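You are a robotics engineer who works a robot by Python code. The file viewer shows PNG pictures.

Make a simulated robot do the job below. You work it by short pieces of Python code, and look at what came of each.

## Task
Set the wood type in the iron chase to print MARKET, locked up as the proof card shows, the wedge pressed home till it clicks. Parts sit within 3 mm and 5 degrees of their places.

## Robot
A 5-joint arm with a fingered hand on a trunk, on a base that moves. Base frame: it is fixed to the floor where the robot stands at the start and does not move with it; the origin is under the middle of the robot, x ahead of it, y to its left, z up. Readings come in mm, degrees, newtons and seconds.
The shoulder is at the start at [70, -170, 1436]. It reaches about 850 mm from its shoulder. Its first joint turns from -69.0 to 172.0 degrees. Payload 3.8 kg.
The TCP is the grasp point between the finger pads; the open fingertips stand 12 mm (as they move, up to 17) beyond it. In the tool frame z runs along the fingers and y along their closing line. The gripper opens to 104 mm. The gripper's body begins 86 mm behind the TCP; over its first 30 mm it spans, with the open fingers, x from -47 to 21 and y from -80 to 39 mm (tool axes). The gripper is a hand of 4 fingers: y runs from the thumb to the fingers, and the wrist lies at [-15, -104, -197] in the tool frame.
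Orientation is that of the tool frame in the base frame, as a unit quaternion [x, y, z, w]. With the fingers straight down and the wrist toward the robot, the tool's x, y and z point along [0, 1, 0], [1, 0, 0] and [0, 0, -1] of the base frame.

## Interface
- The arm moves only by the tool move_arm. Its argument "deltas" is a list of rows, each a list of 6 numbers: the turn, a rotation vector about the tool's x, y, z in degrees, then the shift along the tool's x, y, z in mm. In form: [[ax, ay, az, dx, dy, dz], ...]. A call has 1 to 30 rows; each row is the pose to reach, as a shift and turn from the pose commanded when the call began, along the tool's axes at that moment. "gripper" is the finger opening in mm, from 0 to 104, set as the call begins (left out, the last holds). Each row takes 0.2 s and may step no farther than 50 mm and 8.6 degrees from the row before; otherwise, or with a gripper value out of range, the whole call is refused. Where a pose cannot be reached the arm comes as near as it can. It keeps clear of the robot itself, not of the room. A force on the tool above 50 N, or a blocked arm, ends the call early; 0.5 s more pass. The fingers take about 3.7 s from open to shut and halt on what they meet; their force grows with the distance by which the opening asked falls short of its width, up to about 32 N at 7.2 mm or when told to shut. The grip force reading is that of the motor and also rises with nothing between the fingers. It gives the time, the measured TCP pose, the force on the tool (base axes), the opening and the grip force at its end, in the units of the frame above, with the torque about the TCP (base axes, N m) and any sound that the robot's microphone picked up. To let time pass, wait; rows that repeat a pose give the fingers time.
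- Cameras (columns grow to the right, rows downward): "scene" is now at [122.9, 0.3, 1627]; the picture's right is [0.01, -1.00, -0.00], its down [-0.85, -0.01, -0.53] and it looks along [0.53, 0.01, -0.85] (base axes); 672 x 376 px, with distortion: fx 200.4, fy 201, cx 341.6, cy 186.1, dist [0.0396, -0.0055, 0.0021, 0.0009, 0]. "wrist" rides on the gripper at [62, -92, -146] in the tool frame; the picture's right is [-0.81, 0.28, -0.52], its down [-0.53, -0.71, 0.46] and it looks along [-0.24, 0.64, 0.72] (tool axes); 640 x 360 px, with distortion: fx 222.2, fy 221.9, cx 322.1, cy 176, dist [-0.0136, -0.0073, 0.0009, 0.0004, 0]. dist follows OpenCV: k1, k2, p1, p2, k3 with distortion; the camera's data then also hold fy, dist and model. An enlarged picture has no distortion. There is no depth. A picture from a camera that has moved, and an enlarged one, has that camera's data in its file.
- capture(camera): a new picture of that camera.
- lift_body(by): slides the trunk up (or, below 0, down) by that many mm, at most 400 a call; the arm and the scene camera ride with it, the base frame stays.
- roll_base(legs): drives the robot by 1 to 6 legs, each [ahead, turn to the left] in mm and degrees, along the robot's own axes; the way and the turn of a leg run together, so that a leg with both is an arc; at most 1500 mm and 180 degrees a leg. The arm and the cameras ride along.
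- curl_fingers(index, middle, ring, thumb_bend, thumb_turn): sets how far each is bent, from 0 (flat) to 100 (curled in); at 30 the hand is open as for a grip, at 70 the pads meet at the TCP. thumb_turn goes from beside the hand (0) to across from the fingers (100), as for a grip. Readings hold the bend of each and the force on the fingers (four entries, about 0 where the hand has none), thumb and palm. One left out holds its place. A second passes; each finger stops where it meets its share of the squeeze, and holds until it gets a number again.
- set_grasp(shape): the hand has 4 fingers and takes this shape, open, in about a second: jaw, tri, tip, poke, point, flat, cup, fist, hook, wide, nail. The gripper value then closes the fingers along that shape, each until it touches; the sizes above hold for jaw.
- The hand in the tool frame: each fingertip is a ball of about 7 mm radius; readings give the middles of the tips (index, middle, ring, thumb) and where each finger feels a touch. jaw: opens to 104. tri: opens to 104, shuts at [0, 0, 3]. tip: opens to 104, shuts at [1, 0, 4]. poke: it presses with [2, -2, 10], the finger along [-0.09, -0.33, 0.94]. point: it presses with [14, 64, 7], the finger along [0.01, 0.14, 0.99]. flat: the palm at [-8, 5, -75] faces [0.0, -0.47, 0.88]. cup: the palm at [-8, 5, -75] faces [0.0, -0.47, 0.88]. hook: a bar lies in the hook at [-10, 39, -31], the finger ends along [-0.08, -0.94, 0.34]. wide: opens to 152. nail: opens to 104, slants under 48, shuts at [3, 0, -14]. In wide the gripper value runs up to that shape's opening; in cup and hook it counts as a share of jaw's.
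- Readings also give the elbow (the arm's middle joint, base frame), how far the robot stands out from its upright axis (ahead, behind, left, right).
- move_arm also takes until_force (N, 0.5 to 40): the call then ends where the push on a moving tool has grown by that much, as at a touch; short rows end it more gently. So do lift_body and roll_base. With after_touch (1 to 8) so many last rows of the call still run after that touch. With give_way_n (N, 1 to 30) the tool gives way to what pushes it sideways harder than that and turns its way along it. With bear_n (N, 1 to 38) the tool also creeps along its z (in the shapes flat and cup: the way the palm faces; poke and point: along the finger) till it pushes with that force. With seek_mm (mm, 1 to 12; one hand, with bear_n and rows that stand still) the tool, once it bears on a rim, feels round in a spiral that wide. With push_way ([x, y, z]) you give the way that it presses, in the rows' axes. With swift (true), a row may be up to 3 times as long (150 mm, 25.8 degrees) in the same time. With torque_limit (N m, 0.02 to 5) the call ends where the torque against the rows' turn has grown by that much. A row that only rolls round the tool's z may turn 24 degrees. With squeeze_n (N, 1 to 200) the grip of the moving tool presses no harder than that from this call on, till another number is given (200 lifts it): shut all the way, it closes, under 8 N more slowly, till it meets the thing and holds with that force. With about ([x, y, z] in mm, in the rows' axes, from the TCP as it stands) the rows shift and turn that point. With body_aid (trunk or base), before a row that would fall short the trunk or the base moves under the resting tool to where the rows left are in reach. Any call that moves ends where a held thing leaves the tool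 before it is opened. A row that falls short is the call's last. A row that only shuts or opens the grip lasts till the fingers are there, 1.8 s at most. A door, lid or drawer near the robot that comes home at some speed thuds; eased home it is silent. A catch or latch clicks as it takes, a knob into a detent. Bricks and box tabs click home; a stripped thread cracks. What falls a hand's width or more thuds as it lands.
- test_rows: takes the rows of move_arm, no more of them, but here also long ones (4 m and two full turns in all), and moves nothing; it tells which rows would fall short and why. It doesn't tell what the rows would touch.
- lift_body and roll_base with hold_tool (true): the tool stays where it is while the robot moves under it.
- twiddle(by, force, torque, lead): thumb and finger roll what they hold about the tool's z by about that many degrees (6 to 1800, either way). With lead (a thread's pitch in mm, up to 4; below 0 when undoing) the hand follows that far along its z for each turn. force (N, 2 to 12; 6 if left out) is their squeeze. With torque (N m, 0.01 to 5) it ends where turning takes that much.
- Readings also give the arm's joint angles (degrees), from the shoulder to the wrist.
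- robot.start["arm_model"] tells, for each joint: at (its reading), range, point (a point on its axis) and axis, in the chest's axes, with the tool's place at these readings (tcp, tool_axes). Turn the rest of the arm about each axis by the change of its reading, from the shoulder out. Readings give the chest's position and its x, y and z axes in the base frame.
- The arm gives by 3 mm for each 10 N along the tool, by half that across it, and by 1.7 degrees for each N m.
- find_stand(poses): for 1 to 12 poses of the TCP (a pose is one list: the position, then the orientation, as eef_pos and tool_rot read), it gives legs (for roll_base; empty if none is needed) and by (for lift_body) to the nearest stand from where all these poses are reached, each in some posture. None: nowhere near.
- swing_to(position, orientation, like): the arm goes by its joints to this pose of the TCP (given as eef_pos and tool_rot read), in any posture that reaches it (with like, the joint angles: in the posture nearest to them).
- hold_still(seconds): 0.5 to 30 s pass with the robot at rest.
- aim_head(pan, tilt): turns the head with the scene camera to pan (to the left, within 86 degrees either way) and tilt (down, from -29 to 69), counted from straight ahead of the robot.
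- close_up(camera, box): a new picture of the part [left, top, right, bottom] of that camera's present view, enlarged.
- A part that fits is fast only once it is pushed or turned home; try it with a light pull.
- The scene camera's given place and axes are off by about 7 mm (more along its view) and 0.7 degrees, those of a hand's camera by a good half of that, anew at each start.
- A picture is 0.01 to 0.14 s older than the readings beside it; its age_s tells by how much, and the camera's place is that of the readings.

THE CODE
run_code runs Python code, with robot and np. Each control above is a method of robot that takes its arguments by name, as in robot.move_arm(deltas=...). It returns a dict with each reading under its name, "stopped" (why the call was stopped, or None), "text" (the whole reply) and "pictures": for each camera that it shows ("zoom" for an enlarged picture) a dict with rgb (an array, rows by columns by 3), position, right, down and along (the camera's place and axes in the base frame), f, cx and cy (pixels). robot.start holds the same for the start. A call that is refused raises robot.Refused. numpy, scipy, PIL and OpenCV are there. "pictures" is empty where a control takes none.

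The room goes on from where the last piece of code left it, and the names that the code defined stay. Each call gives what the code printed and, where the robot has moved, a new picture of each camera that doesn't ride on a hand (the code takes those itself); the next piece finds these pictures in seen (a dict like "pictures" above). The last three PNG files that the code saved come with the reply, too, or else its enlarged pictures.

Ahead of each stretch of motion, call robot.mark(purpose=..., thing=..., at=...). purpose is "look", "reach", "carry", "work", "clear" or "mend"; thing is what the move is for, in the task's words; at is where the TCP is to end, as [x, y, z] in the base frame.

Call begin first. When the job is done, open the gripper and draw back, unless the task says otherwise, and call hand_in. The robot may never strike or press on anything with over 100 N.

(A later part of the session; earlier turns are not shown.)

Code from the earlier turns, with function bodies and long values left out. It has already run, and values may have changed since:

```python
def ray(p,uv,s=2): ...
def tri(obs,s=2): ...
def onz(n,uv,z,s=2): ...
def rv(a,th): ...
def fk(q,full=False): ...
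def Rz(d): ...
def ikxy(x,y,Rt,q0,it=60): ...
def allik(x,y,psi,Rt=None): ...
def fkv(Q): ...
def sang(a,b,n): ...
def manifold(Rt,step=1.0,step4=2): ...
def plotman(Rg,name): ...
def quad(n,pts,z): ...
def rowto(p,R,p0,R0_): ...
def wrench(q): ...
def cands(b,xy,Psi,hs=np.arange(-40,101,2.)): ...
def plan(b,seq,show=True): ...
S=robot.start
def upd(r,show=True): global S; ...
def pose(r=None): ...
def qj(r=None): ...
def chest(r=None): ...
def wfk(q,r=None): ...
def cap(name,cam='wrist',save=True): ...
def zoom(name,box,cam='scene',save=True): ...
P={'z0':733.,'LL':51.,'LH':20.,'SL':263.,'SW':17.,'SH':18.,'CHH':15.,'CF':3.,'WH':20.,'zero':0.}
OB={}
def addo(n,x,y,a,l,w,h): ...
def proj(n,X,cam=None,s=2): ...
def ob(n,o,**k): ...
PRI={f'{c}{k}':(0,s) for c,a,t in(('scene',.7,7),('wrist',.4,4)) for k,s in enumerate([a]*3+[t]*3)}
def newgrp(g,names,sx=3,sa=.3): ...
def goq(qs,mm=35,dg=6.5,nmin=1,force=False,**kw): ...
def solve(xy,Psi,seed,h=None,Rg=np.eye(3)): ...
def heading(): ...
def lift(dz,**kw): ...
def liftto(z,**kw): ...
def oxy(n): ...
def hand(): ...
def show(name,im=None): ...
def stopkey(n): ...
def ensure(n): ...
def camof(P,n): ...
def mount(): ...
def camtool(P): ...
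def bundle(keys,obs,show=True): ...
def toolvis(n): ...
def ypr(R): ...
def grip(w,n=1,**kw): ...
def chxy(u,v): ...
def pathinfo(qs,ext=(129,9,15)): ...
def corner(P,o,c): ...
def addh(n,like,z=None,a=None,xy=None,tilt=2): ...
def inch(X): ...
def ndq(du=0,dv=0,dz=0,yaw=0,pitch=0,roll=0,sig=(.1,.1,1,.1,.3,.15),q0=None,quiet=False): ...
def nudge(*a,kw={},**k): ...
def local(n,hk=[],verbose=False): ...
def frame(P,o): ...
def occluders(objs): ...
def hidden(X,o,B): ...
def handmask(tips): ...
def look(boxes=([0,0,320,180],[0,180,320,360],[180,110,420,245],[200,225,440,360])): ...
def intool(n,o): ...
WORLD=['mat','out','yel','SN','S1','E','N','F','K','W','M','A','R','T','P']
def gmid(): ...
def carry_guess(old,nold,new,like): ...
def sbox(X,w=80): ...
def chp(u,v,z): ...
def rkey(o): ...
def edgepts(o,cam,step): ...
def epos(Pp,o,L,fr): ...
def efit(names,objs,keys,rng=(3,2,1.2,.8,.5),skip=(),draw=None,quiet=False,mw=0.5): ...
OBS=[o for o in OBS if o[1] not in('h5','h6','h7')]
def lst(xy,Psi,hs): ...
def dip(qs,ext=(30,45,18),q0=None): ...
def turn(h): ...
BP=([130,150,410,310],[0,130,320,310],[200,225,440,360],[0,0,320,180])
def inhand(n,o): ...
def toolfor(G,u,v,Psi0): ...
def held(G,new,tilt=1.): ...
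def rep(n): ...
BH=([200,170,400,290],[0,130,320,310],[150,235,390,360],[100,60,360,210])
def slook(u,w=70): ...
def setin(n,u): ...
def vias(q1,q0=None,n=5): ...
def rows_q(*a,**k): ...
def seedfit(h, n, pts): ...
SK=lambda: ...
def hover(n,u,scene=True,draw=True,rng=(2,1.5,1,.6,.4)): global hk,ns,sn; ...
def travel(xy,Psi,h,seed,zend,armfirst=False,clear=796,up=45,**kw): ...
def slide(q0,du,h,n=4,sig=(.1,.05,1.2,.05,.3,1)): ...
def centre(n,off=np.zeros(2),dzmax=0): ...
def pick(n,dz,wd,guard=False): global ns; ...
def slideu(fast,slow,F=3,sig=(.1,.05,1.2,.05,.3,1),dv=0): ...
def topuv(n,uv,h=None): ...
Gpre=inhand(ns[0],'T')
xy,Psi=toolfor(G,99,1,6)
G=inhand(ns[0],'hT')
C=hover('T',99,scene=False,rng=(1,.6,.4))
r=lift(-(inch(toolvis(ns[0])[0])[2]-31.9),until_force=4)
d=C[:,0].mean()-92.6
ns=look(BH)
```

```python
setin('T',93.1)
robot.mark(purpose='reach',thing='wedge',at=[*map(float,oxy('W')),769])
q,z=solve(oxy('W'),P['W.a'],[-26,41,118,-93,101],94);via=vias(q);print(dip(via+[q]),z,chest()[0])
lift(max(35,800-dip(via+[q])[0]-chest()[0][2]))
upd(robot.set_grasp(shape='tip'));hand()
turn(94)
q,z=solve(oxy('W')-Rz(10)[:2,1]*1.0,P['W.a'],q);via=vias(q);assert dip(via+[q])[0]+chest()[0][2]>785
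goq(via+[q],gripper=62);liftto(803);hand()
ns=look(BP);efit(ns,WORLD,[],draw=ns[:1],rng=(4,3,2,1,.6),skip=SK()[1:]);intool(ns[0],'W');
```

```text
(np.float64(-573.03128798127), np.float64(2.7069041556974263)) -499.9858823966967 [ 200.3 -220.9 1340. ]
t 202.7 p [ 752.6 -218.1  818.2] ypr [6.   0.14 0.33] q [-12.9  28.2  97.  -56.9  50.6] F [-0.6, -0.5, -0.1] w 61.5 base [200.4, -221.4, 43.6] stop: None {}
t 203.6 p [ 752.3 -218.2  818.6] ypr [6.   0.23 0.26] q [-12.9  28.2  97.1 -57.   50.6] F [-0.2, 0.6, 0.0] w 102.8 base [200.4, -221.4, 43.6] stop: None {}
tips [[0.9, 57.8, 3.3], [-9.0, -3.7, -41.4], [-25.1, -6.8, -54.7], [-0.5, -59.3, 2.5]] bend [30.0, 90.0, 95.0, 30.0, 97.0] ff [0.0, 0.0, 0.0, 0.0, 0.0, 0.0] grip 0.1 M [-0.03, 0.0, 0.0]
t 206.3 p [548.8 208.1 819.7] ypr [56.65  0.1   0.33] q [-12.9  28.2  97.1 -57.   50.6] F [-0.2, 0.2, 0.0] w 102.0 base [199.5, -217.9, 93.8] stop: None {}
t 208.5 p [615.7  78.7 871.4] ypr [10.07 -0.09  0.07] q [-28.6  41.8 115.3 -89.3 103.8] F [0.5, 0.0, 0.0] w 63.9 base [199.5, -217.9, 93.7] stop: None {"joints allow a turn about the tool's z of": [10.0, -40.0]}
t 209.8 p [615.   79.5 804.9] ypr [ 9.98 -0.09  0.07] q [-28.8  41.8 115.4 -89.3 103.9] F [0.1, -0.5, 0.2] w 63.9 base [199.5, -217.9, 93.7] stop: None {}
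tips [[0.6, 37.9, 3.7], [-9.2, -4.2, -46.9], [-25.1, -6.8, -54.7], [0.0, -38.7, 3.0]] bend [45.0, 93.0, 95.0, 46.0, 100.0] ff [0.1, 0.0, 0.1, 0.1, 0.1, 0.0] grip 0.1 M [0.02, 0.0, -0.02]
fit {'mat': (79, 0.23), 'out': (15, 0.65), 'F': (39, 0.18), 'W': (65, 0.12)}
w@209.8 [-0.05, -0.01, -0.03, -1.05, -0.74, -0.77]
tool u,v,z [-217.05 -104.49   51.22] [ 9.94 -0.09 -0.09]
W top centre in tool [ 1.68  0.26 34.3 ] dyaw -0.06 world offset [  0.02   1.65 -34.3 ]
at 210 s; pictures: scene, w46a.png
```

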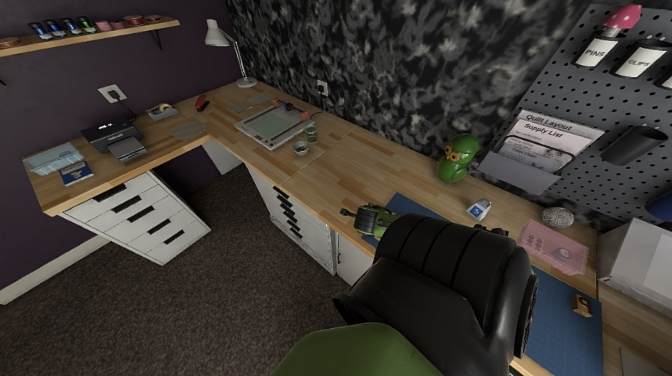

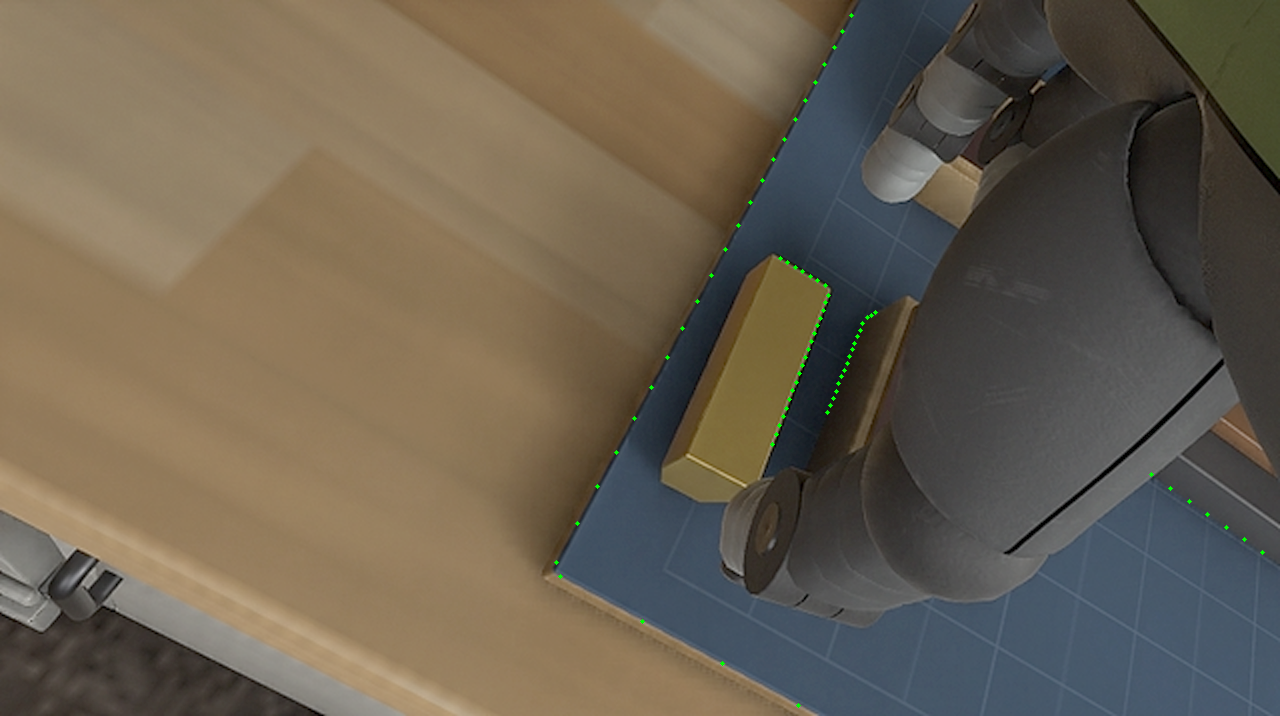

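```python
q0=qj();q=ndq(-1.3,0,0,0,0,0,sig=(.1,.3,1,.1,.2,.2));goq(q)
ns=look(BP);efit(ns,WORLD,[],rng=(3,2,1,.6),skip=SK()[1:]);d,_=intool(ns[0],'W');Gpre=inhand(ns[0],'W')
lift(d[2]-1.6);grip(0,squeeze_n=12)
t=np.array(S['fingertips']);print(t[0]-t[3]);assert abs(t[0,1]-t[3,1]-57.5)<3
robot.mark(purpose='carry',thing='wedge',at=[*map(float,chxy(120.5,0)),785])
q,z=solve(chxy(120.5,0),5.85,[-23,36,94,-49,65],48);via=vias(q)
lift(max(45,803-dip(via+[q])[0]-chest()[0][2]));hand()
zoom('wh',BH[0],'wrist');
```

```text
nudge u,v,z,yaw,pitch,roll [-1.3   0.    0.04 -0.    0.02 -0.  ] dq [ 0.28 -0.11 -0.13 -0.08 -0.22]
t 210.3 p [614.8  78.6 806. ] ypr [10.07 -0.01  0.16] q [-28.6  41.7 115.3 -89.3 103.8] F [-0.6, -0.9, 1.3] w 63.9 base [199.5, -217.9, 93.7] stop: None {"joints allow a turn about the tool's z of": [10.0, -40.0]}
fit {'mat': (78, 0.22), 'out': (15, 0.68), 'F': (36, 0.13), 'W': (62, 0.1)}
w@210.3 [-0.05, -0.02, -0.03, -0.83, -1.0, -0.09]
tool u,v,z [-218.02 -104.91   51.05] [ 9.98 -0.03 -0.03]
W top centre in tool [ 0.64  0.65 34.13] dyaw -0.1 world offset [  0.54   0.73 -34.13]
t 211.4 p [615.5  80.8 769.7] ypr [10.07 -0.01  0.16] q [-28.4  41.7 115.2 -89.3 103.7] F [-0.2, -0.6, 0.1] w 63.9 base [199.5, -217.9, 93.7] stop: None {}
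t 213.1 p [614.3  79.6 768.6] ypr [10.07 -0.01  0.16] q [-28.4  41.7 115.1 -89.2 103.6] F [-0.6, -0.2, -0.3] w 41.8 base [199.5, -217.9, 93.7] stop: None {'mean force': [0.31, 0.02, 0.05], 'touch': [[0.1, 22.7, 3.9], None, None, [-0.2, -26.2, 3.0]], "joints allow a turn about the tool's z of": [10.0, -40.0]}
tips [[0.5, 27.6, 3.6], [-8.7, -3.9, -52.3], [-24.9, -6.8, -59.3], [-0.9, -30.0, 3.3]] bend [54.0, 96.0, 98.0, 54.0, 100.0] ff [12.3, 0.0, 0.0, 0.0, 12.3, 0.0] grip 11.8 M [0.0, 0.03, 0.02]
[ 1.4 57.6  0.3]
t 214.9 p [615.9  79.5 903.4] ypr [10.07 -0.01  0.16] q [-28.4  41.7 114.9 -89.  103.7] F [-0.4, 0.3, 0.5] w 41.7 base [199.5, -217.9, 93.7] stop: None {'touch': [[0.3, 22.6, 3.6], None, None, [0.2, -24.8, 2.7]]}
tips [[0.2, 28.4, 4.1], [-9.7, -3.7, -58.3], [-25.2, -5.3, -65.4], [-0.9, -30.0, 3.3]] bend [54.0, 100.0, 100.0, 54.0, 100.0] ff [12.3, 0.0, 0.0, 0.1, 12.3, 0.0] grip 12.1 M [-0.02, 0.0, 0.03]
at 215 s; pictures: scene, wh.png
```

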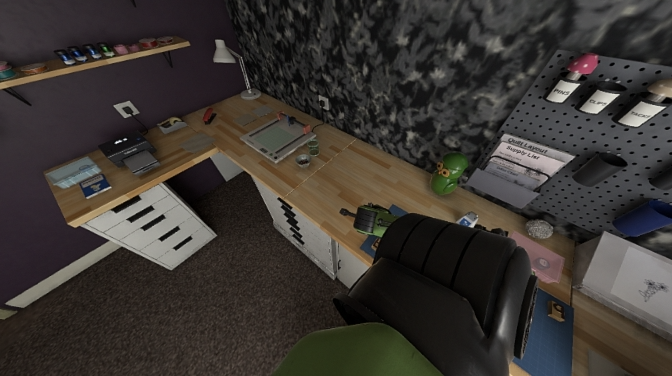

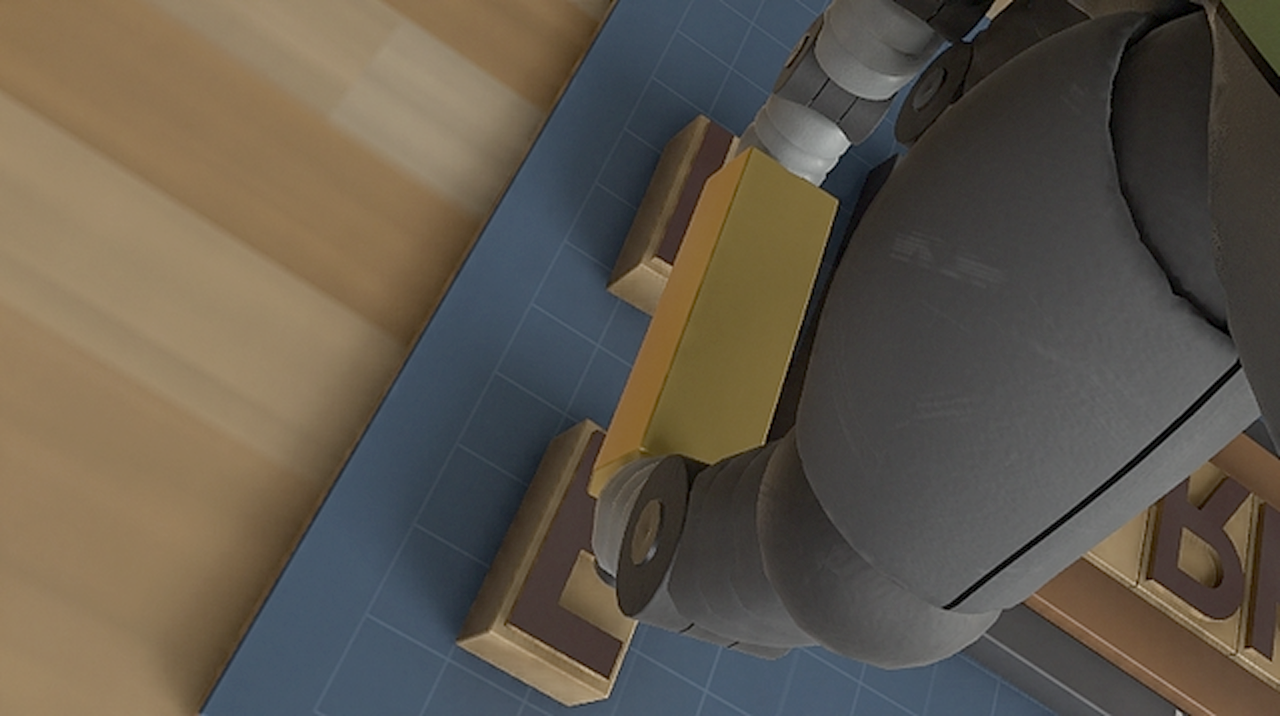

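```python
WORLD.remove('W')
turn(46)
q,z=solve(chxy(119.5,1.2),5.85,[-20,33,93,-49,60]);via=vias(q);assert dip(via+[q])[0]+chest()[0][2]>790
goq(via+[q],mm=25,dg=5);liftto(799);hand()
ns=look(BH);efit(ns,WORLD,[],skip=SK(),rng=(3,2,1,.6),draw=ns[:1]);sn=slook(100,60);show(sn)
```

```text
t 217.6 p [ 699.5 -334.8  903.5] ypr [-38.66  -0.05   0.1 ] q [-28.7  41.9 115.3 -89.2 103.9] F [0.2, 0.8, -1.1] w 41.7 base [201.1, -221.4, 45.4] stop: None {'touch': [[0.4, 23.2, 3.7], None, None, [-0.2, -25.5, 3.0]]}
t 220.1 p [ 753.7 -242.9  820.1] ypr [ 5.75 -0.08  0.08] q [-16.4  31.   91.5 -49.4  55.3] F [0.4, -0.3, -1.1] w 41.7 base [201.1, -221.4, 45.4] stop: None {'touch': [[0.0, 23.3, 4.6], None, None, [-0.1, -24.7, 3.2]], "joints allow a turn about the tool's z of": [0.0, 0.0]}
t 221.0 p [ 754.3 -244.7  798.5] ypr [ 5.75 -0.08 -0.08] q [-16.5  31.1  91.5 -49.3  55.4] F [0.1, 0.5, -1.6] w 41.7 base [201.1, -221.4, 45.4] stop: None {'touch': [[-0.7, 23.4, 3.0], None, None, [-0.3, -25.4, 3.4]]}
tips [[0.2, 28.4, 4.1], [-9.7, -3.7, -58.3], [-25.2, -5.3, -65.4], [-0.9, -30.0, 3.3]] bend [54.0, 100.0, 100.0, 54.0, 100.0] ff [12.5, 0.0, 0.0, 0.1, 12.4, 0.1] grip 12.0 M [0.0, -0.01, 0.03]
fit {'out': (134, 0.23), 'yel': (34, 0.28), 'SN': (83, 0.14), 'SF': (56, 0.24), 'mat': (12, 0.74)}
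w@221.0 [0.03, -0.08, -0.11, 0.44, -0.38, -0.96]
tool u,v,z [118.03   1.29  45.65] [ 5.86 -0.04 -0.09]
at 221 s; pictures: scene, w48a.png, s48.png
```

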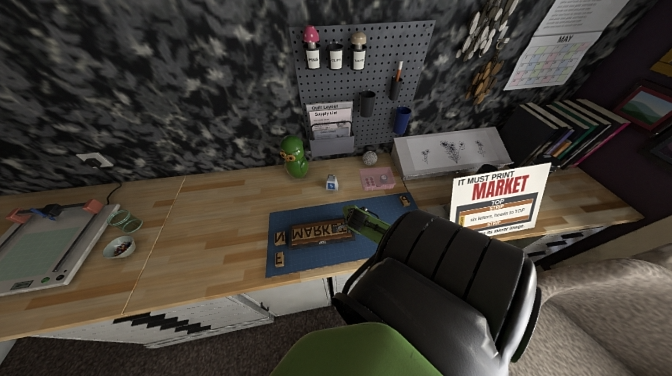

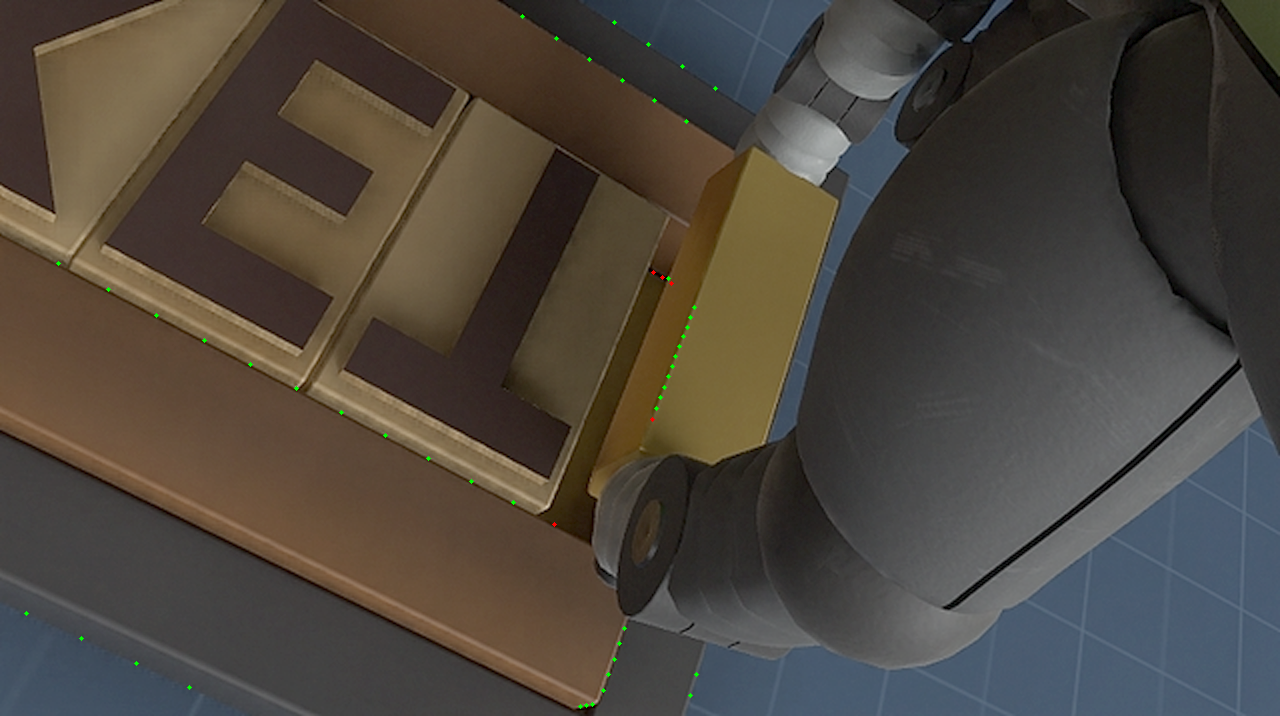

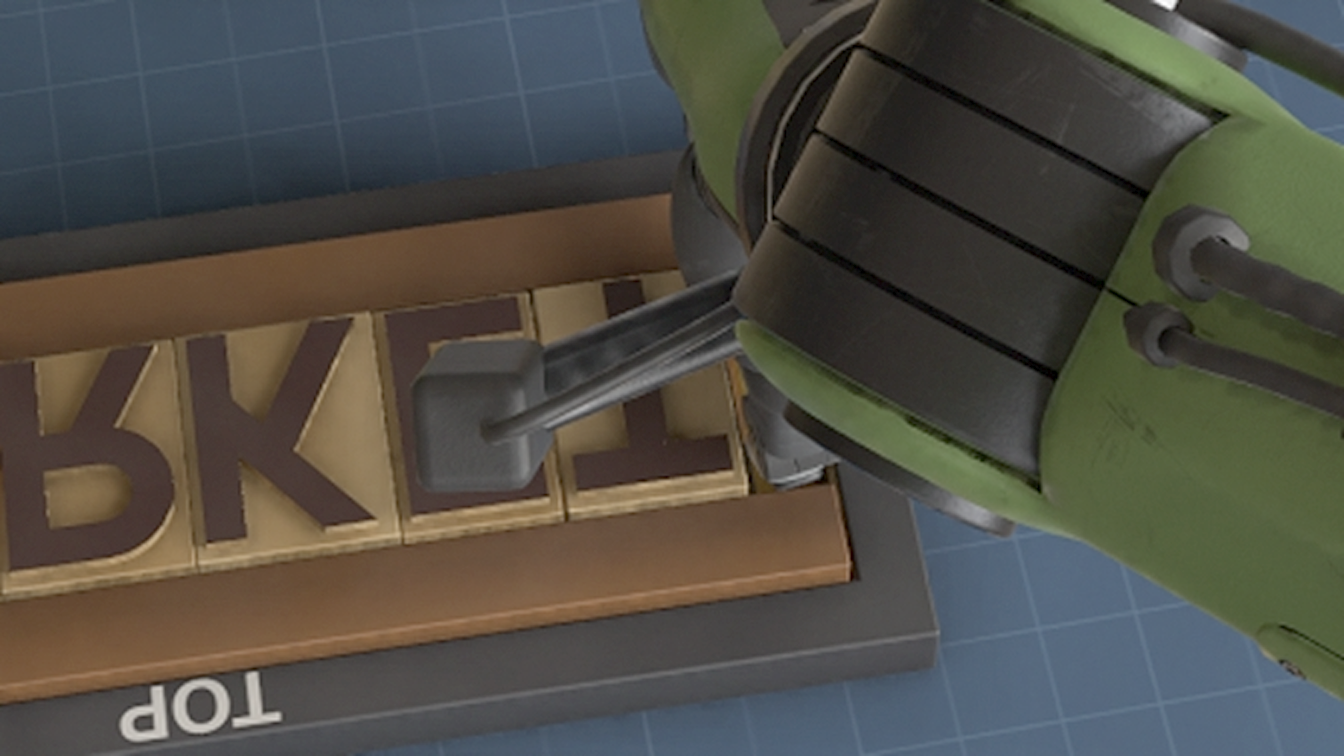

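```python
hk=addh('hW',('W.l','W.w','WH'),z=45.65-19.4+4);OB['hWc']=('hW','W.l','W.w','Wc.h');PRI['hW.z']=(P['hW.z'],.5)
ob(ns[0],'hW',FL=(753,147),FR=(839,200),NL=(641,450));ob(ns[0],'hWc',FL=(706,182),NL=(587,490))
bundle(hk,[o for o in OBS if o[1][:2]=='hW']);rep('hW')
print('T right edge',[topuv(ns[0],uv).round(1) for uv in((549,505),(669,217))]);print('yel',inch(corner(P,'yel','FL')),inch(corner(P,'yel','NR')))
```

```text
{'w48a': 5.03}
{'hW.x': (750.95, 0.8), 'hW.y': (-244.02, 0.4), 'hW.a': (5.92, 0.3), 'hW.z': (32.29, 1.0), 'hW.p': (1.44, 0.6), 'hW.r': (0.65, 0.9)}
hW centre u,v,z [117.47  -1.54  28.29] yaw 0.07 pitch,roll [1.44 0.65] sd [0.0, 0.0, 0.0, 0.0]
    corners [[109.6, 22.2, 27.8], [125.3, 22.2, 27.6], [125.4, -25.3, 28.8], [109.6, -25.3, 29.0]]
T right edge [array([110.9, -24.9,  20.7]), array([111.1,  23.4,  20.7])]
yel [114.64  25.16   0.44] [127.63 -24.92   0.44]
at 221 s; pictures: none, as the robot has not moved
```

```python
nudge(2.9,0,0,0,0,0,sig=(.1,.05,.5,.05,.3,.3))
ns=look(BH);efit(ns,WORLD,[],skip=SK()+['yel'],rng=(3,2,1,.6));tz=inch(toolvis(ns[0])[0])
assert 120<tz[0]<121.8 and 0.3<tz[1]<2.2
r=lift(-(tz[2]-31.3),until_force=4);hand();print(r['text'][:400])
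ns=look(BH);efit(ns,WORLD,[],skip=SK()+['yel'],rng=(3,2,1,.6));show(ns[0])
```

```text
nudge u,v,z,yaw,pitch,roll [ 2.9  -0.   -0.02 -0.   -0.12 -0.07] dq [-0.35  0.34  0.    0.32  0.32]
t 221.4 p [ 755.4 -246.6  799.7] ypr [ 5.68 -0.08 -0.08] q [-16.8  31.4  91.6 -49.2  55.8] F [0.5, -0.3, -1.2] w 41.7 base [201.1, -221.4, 45.4] stop: None {'touch': [[0.5, 23.4, 4.1], None, None, [0.4, -25.3, 2.8]], "joints allow a turn about the tool's z of": [0.0, 0.0]}
fit {'out': (133, 0.17), 'SN': (85, 0.15), 'SF': (63, 0.28), 'mat': (12, 0.62)}
w@221.4 [-0.03, -0.05, -0.01, -0.46, -1.86, -0.0]
tool u,v,z [120.54   1.16  45.77] [ 5.79 -0.16 -0.06]
t 222.9 p [ 755.1 -246.8  784.2] ypr [ 5.75 -0.08 -0.08] q [-16.7  31.3  91.2 -48.8  55.6] F [0.2, 0.3, -1.1] w 41.7 base [201.1, -221.4, 45.4] stop: None {'touch': [[0.0, 23.4, 4.0], None, None, [1.0, -25.7, 3.4]]}
tips [[0.2, 28.4, 4.1], [-9.7, -3.7, -58.3], [-25.2, -5.3, -65.4], [-0.9, -30.0, 3.3]] bend [54.0, 100.0, 100.0, 54.0, 100.0] ff [12.4, 0.1, 0.0, 0.0, 12.4, 0.0] grip 11.9 M [0.0, -0.01, -0.01]
time: 222.9
eef_pos: [755.1, -246.8, 784.2]
tool_rot: [0.671, 0.742, 0.0, 0.001]
ft_force: [0.2, 0.3, -1.1]
moment: [0.0, -0.01, -0.01]
width: 41.7
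grip_force: 11.9
shape: tip
bend: [54.0, 100.0, 100.0, 54.0, 100.0]
finger forces: [12.4, 0.1, 0.0, 0.0, 12.4, 0.0]
fingertips: [[0.2, 28.4, 4.1], [-9.7, -3.7, -58.3], [-25.2, -5.3, -65.4], [-0.9, -30.0, 3.3]]
touch: [[0.0, 23.4, 4.0], -, -, [1.0, -25.
fit {'out': (124, 0.15), 'SN': (71, 0.14), 'SF': (47, 0.31), 'mat': (10, 0.41)}
w@222.9 [0.0, -0.02, -0.08, -1.0, -1.0, -0.34]
tool u,v,z [120.97   1.45  31.31] [ 5.85 -0.2  -0.06]
at 223 s; pictures: scene, w50a.png
```

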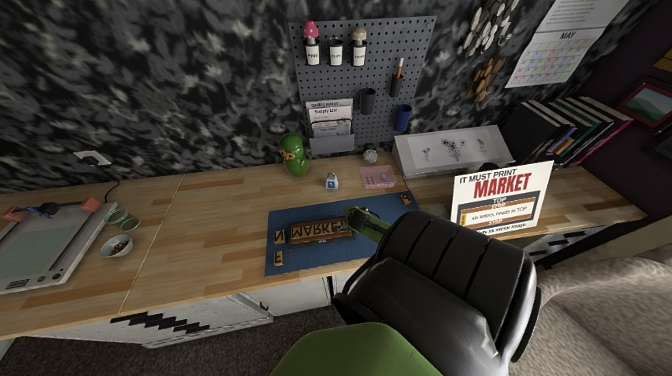

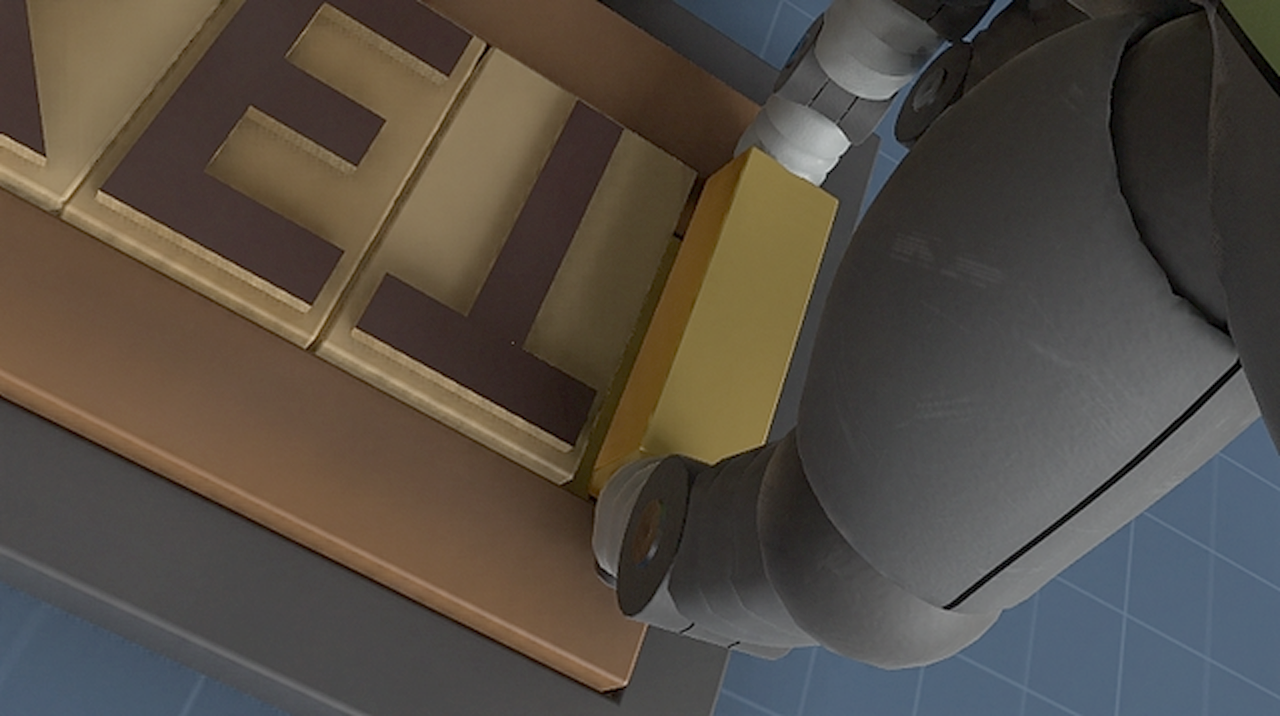

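```python
robot.mark(purpose='clear',thing='wedge',at=[755,-247,784])
r=grip(58);print(r['text'])
ns=look(BH);efit(ns,WORLD,[],skip=SK()+['yel'],rng=(3,2,1,.6));show(ns[0])
```

```text
t 224.2 p [ 754.9 -246.7  784.5] ypr [ 5.75 -0.08 -0.08] q [-16.7  31.3  91.3 -48.8  55.7] F [-0.5, -0.4, -1.3] w 58.1 base [201.1, -221.4, 45.4] stop: None {'mean force': [0.13, 0.1, -0.35], "joints allow a turn about the tool's z of": [0.0, 0.0]}
tips [[0.2, 34.8, 4.2], [-9.2, -4.6, -48.0], [-24.1, -6.8, -55.3], [0.6, -37.2, 3.0]] bend [48.0, 94.0, 96.0, 47.0, 100.0] ff [0.1, 0.0, 0.0, 0.0, 0.0, 0.0] grip 0.0 M [0.0, 0.02, 0.02]
time: 224.2
eef_pos: [754.9, -246.7, 784.5]
tool_rot: [0.671, 0.742, 0.0, 0.001]
ft_force: [-0.5, -0.4, -1.3]
mean force: [0.13, 0.1, -0.35]
moment: [0.0, 0.02, 0.02]
width: 58.1
grip_force: 0.0
shape: tip
bend: [48.0, 94.0, 96.0, 47.0, 100.0]
finger forces: [0.1, 0.0, 0.0, 0.0, 0.0, 0.0]
fingertips: [[0.2, 34.8, 4.2], [-9.2, -4.6, -48.0], [-24.1, -6.8, -55.3], [0.6, -37.2, 3.0]]
joint angles: [-16.7, 31.3, 0.0, 91.3, 0.0, -48.8, 55.7]
elbow: [457.1, -452.6, 1082.1]
joints allow a turn about the tool's z of: [0.0, 0.0]
trunk travel left (down, up): [-820.0, 120.0]
robot x, y, heading: [201.1, -221.4, 45.4]
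stands out: [421.0, 272.0, 309.0, 469.0]
chest position: [199.7, -220.5, 1370.5]
chest axes: [[0.7034, 0.7108, 0.0], [-0.7108, 0.7034, 0.0002], [0.0001, -0.0002, 1.0]]
head pan, tilt: [-48.0, 49.9]
fit {'out': (117, 0.16), 'SN': (63, 0.14), 'SF': (50, 0.32), 'mat': (10, 0.41)}
w@224.2 [-0.0, -0.01, -0.08, -1.0, -0.88, -0.33]
tool u,v,z [120.74   1.27  31.72] [ 5.84 -0.21 -0.06]
at 224 s; pictures: scene, w51a.png
```

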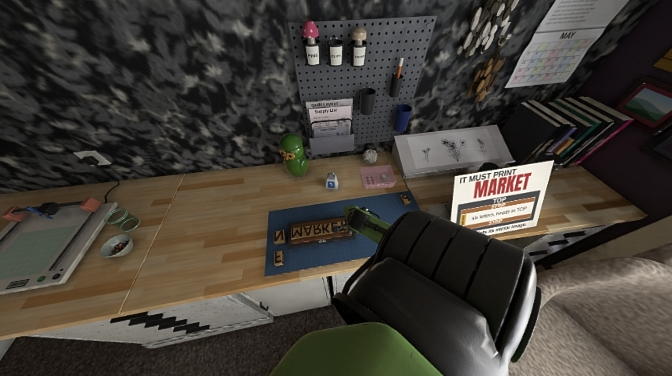

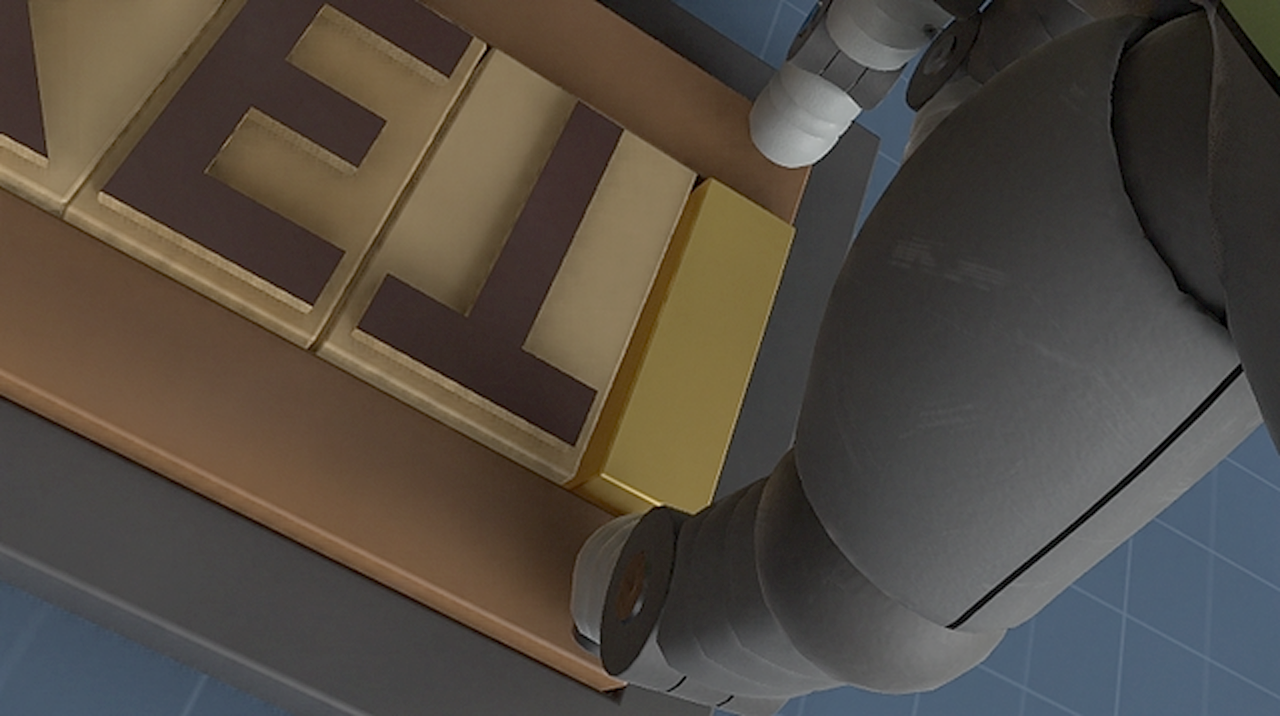

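```python
hk=addh('hW2',('W.l','W.w','WH'),z=8,tilt=.5)
ob(ns[0],'hW2',FL=(712,177),FR=(796,229),NL=(601,473));bundle(hk,[o for o in OBS if o[1]=='hW2']);rep('hW2')
robot.mark(purpose='reach',thing='wedge',at=[755,-249,795])
lift(14)
upd(robot.set_grasp(shape='poke'));hand()
ns=look(BH);efit(ns,WORLD,[],skip=SK()+['yel'],rng=(3,2,1,.6));show(ns[0])
p,R=toolvis(ns[0]);print([inch(p+R@t).round(1) for t in np.array(S['fingertips'])])
```

```text
{'w51a': 0.25}
{'hW2.x': (753.05, 0.7), 'hW2.y': (-247.58, 0.3), 'hW2.a': (6.73, 0.2), 'hW2.z': (4.85, 0.9), 'hW2.p': (0.01, 0.5), 'hW2.r': (0.12, 0.5)}
hW2 centre u,v,z [121.22   0.18   0.85] yaw 0.88 pitch,roll [0.02 0.12] sd [0.0, 0.0, 0.0, 0.0]
    corners [[113.0, 23.8, 0.9], [128.7, 24.1, 0.8], [129.4, -23.4, 0.8], [113.7, -23.7, 0.9]]
t 225.1 p [ 752.7 -247.4  798. ] ypr [ 5.75 -0.08 -0.08] q [-16.8  31.3  91.5 -49.   55.7] F [0.0, 0.0, -1.1] w 58.6 base [201.1, -221.4, 45.4] stop: None {}
t 226.7 p [ 752.7 -247.5  798.2] ypr [ 5.75 -0.16 -0.01] q [-16.8  31.4  91.5 -49.   55.7] F [0.1, -0.2, -0.7] w 0.1 base [201.1, -221.4, 45.4] stop: None {}
tips [[1.7, 3.3, 4.1], [-7.9, -2.8, -42.5], [-25.4, -6.0, -52.3], [11.9, 0.1, -37.1]] bend [69.0, 90.0, 93.0, 100.0, 92.0] ff [0.1, 0.0, 0.1, 0.1, 0.0, 0.1] grip 0.1 M [0.01, 0.02, 0.01]
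fit {'out': (151, 0.16), 'SN': (100, 0.15), 'SF': (56, 0.27), 'mat': (12, 0.55)}
w@226.7 [-0.04, -0.06, 0.06, -0.51, -0.44, -0.6]
tool u,v,z [120.55   0.94  45.68] [ 5.83 -0.2   0.  ]
[array([118.9,   4.3,  41.6]), array([128.5,  -2. ,  88.2]), array([146. ,  -5.3,  98. ]), array([108.7,   0.9,  82.8])]
at 227 s; pictures: scene, w52a.png
```

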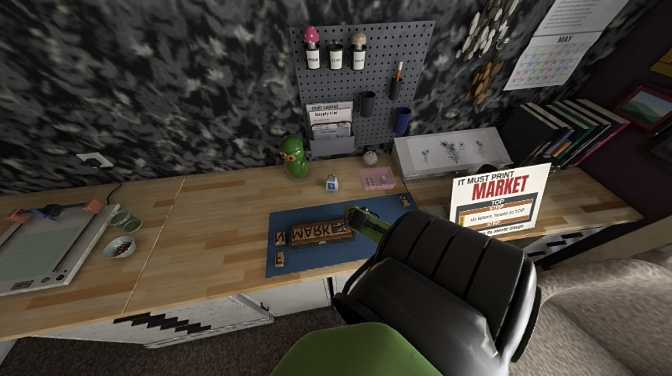

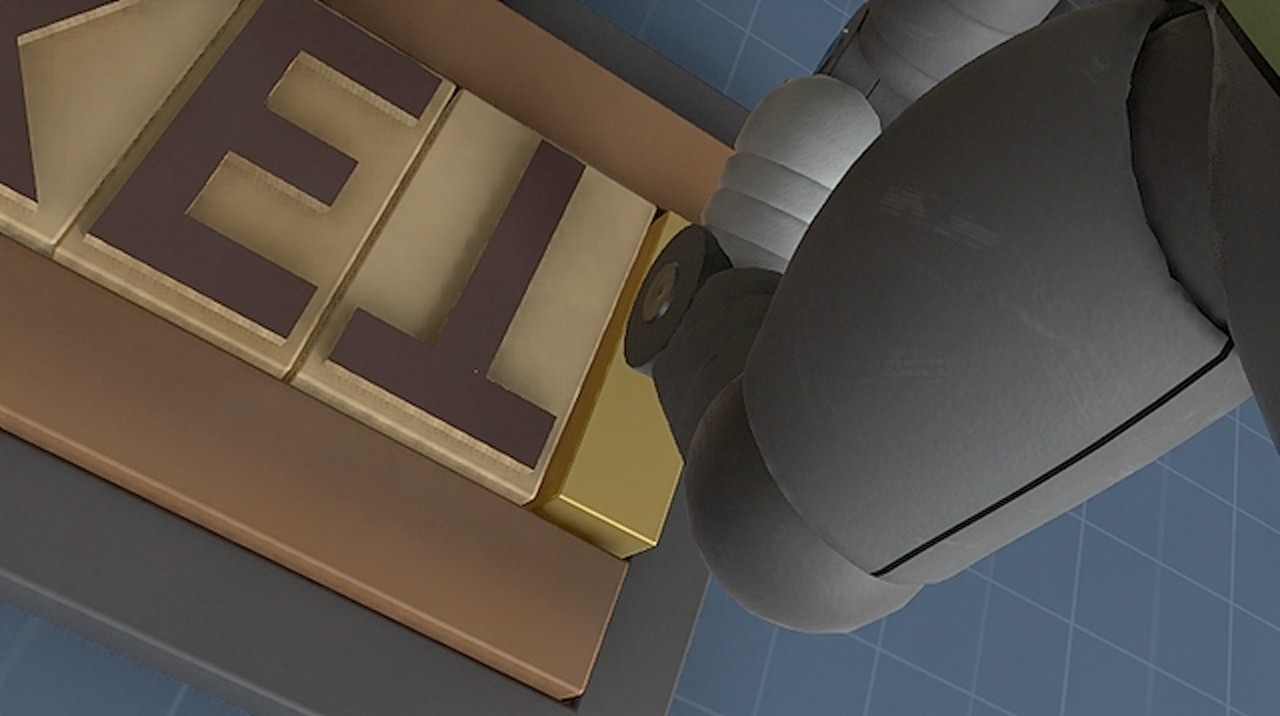

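```python
ob(ns[0],'hW2',FL=(669,210),NR=(656,545),NL=(561,494));bundle(hk,[o for o in OBS if o[1]=='hW2']);rep('hW2')
robot.mark(purpose='work',thing='wedge',at=[751,-249,782])
nudge(2.2,-3,-4,0,0,0,sig=(.1,.3,.5,.1,.5,.3))
r=lift(-14,until_force=18);hand();print(r['text'])
```

```text
{'w51a': 0.35, 'w52a': 0.96}
{'hW2.x': (752.91, 0.5), 'hW2.y': (-247.5, 0.3), 'hW2.a': (6.81, 0.2), 'hW2.z': (4.96, 0.7), 'hW2.p': (0.12, 0.4), 'hW2.r': (0.28, 0.5)}
hW2 centre u,v,z [121.13   0.05   0.96] yaw 0.96 pitch,roll [0.12 0.27] sd [0.0, 0.0, 0.0, 0.0]
    corners [[112.9, 23.7, 0.9], [128.6, 23.9, 0.9], [129.4, -23.6, 1.0], [113.7, -23.8, 1.0]]
nudge u,v,z,yaw,pitch,roll [ 2.2  -2.99 -3.99  0.    0.24  0.05] dq [-0.33 -0.14 -0.48  0.66  0.05]
t 227.3 p [ 752.  -250.   794.9] ypr [5.84 0.15 0.17] q [-17.2  31.3  91.  -48.2  55.8] F [-0.4, 0.1, 0.6] w 0.1 base [201.1, -221.4, 45.4] stop: None {"joints allow a turn about the tool's z of": [0.0, 0.0]}
t 228.7 p [ 753.2 -249.3  783.7] ypr [ 5.75 -0.08  0.08] q [-17.3  31.5  91.6 -48.5  56.1] F [0.3, -2.3, 7.0] w 0.1 base [201.1, -221.4, 45.4] stop: None {'touch': [[5.1, 2.3, 10.4], None, None, None], 'heard': 'snap'}
tips [[3.6, -0.2, 3.4], [-9.5, -3.8, -46.5], [-25.1, -6.4, -55.5], [5.8, -3.2, -41.1]] bend [71.0, 93.0, 95.0, 100.0, 100.0] ff [7.1, 0.1, 0.0, 0.0, 0.0, 0.0] grip 0.0 M [0.02, -0.02, -0.05]
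time: 228.7
eef_pos: [753.2, -249.3, 783.7]
tool_rot: [0.671, 0.742, 0.001, 0.0]
ft_force: [0.3, -2.3, 7.0]
moment: [0.02, -0.02, -0.05]
width: 0.1
grip_force: 0.0
shape: poke
bend: [71.0, 93.0, 95.0, 100.0, 100.0]
finger forces: [7.1, 0.1, 0.0, 0.0, 0.0, 0.0]
fingertips: [[3.6, -0.2, 3.4], [-9.5, -3.8, -46.5], [-25.1, -6.4, -55.5], [5.8, -3.2, -41.1]]
touch: [[5.1, 2.3, 10.4], -, -, -]
joint angles: [-17.3, 31.5, 0.0, 91.6, 0.0, -48.5, 56.1]
elbow: [457.6, -454.7, 1084.4]
trunk travel left (down, up): [-820.0, 120.0]
robot x, y, heading: [201.1, -221.4, 45.4]
stands out: [411.0, 272.0, 309.0, 469.0]
chest position: [199.2, -221.1, 1368.1]
chest axes: [[0.7035, 0.7107, 0.0007], [-0.7107, 0.7035, -0.0001], [-0.0005, -0.0004, 1.0]]
head pan, tilt: [-48.0, 49.9]
heard: snap
at 229 s; pictures: scene
```

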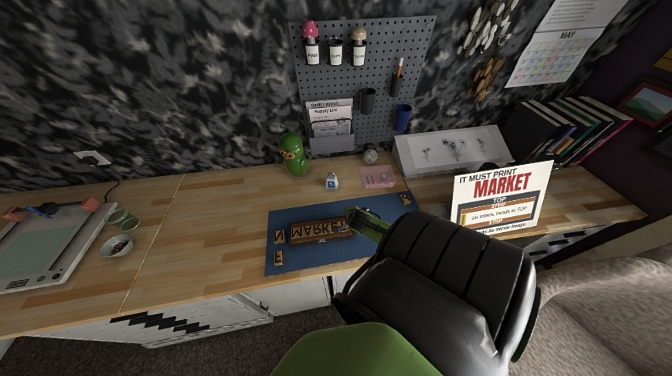

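```python
robot.mark(purpose='clear',thing='wedge',at=[753,-249,880])
r=lift(95)
upd(robot.set_grasp(shape='jaw'));hand()
ns=look(([200,215,380,320],[20,150,340,330],[150,235,390,360],[0,100,260,250]));efit(ns,WORLD,[],skip=SK()+['yel'],rng=(3,2,1,.6));show(ns[0]);show(ns[1])
zoom('sfin',sbox(chp(0,0,20),85));
```

```text
t 230.4 p [ 751.4 -249.9  874.1] ypr [6.   0.08 0.09] q [-17.2  31.2  91.1 -48.3  55.8] F [-0.2, 0.3, 0.1] w 0.1 base [201.1, -221.4, 45.4] stop: None {}
t 231.3 p [ 751.2 -249.8  874.5] ypr [6. 0. 0.] q [-17.2  31.2  91.1 -48.3  55.8] F [-0.2, -0.2, -0.6] w 96.9 base [201.1, -221.4, 45.4] stop: None {}
tips [[6.5, 56.4, 2.9], [-11.2, 53.6, 3.9], [-27.5, 52.7, 2.5], [0.9, -56.7, 2.8]] bend [31.0, 34.0, 35.0, 33.0, 97.0] ff [0.0, 0.1, 0.0, 0.1, 0.0, 0.0] grip 0.1 M [0.01, -0.01, -0.02]
fit {'out': (282, 0.18), 'SN': (136, 0.26), 'SF': (86, 0.4), 'mat': (8, 0.55), 'N': (24, 0.07)}
w@231.3 [0.05, -0.06, 0.05, 0.15, -0.3, -0.92]
tool u,v,z [122.57  -2.07 122.71] [5.91 0.15 0.08]
at 231 s; pictures: scene, w53a.png, w53b.png, sfin.png
```

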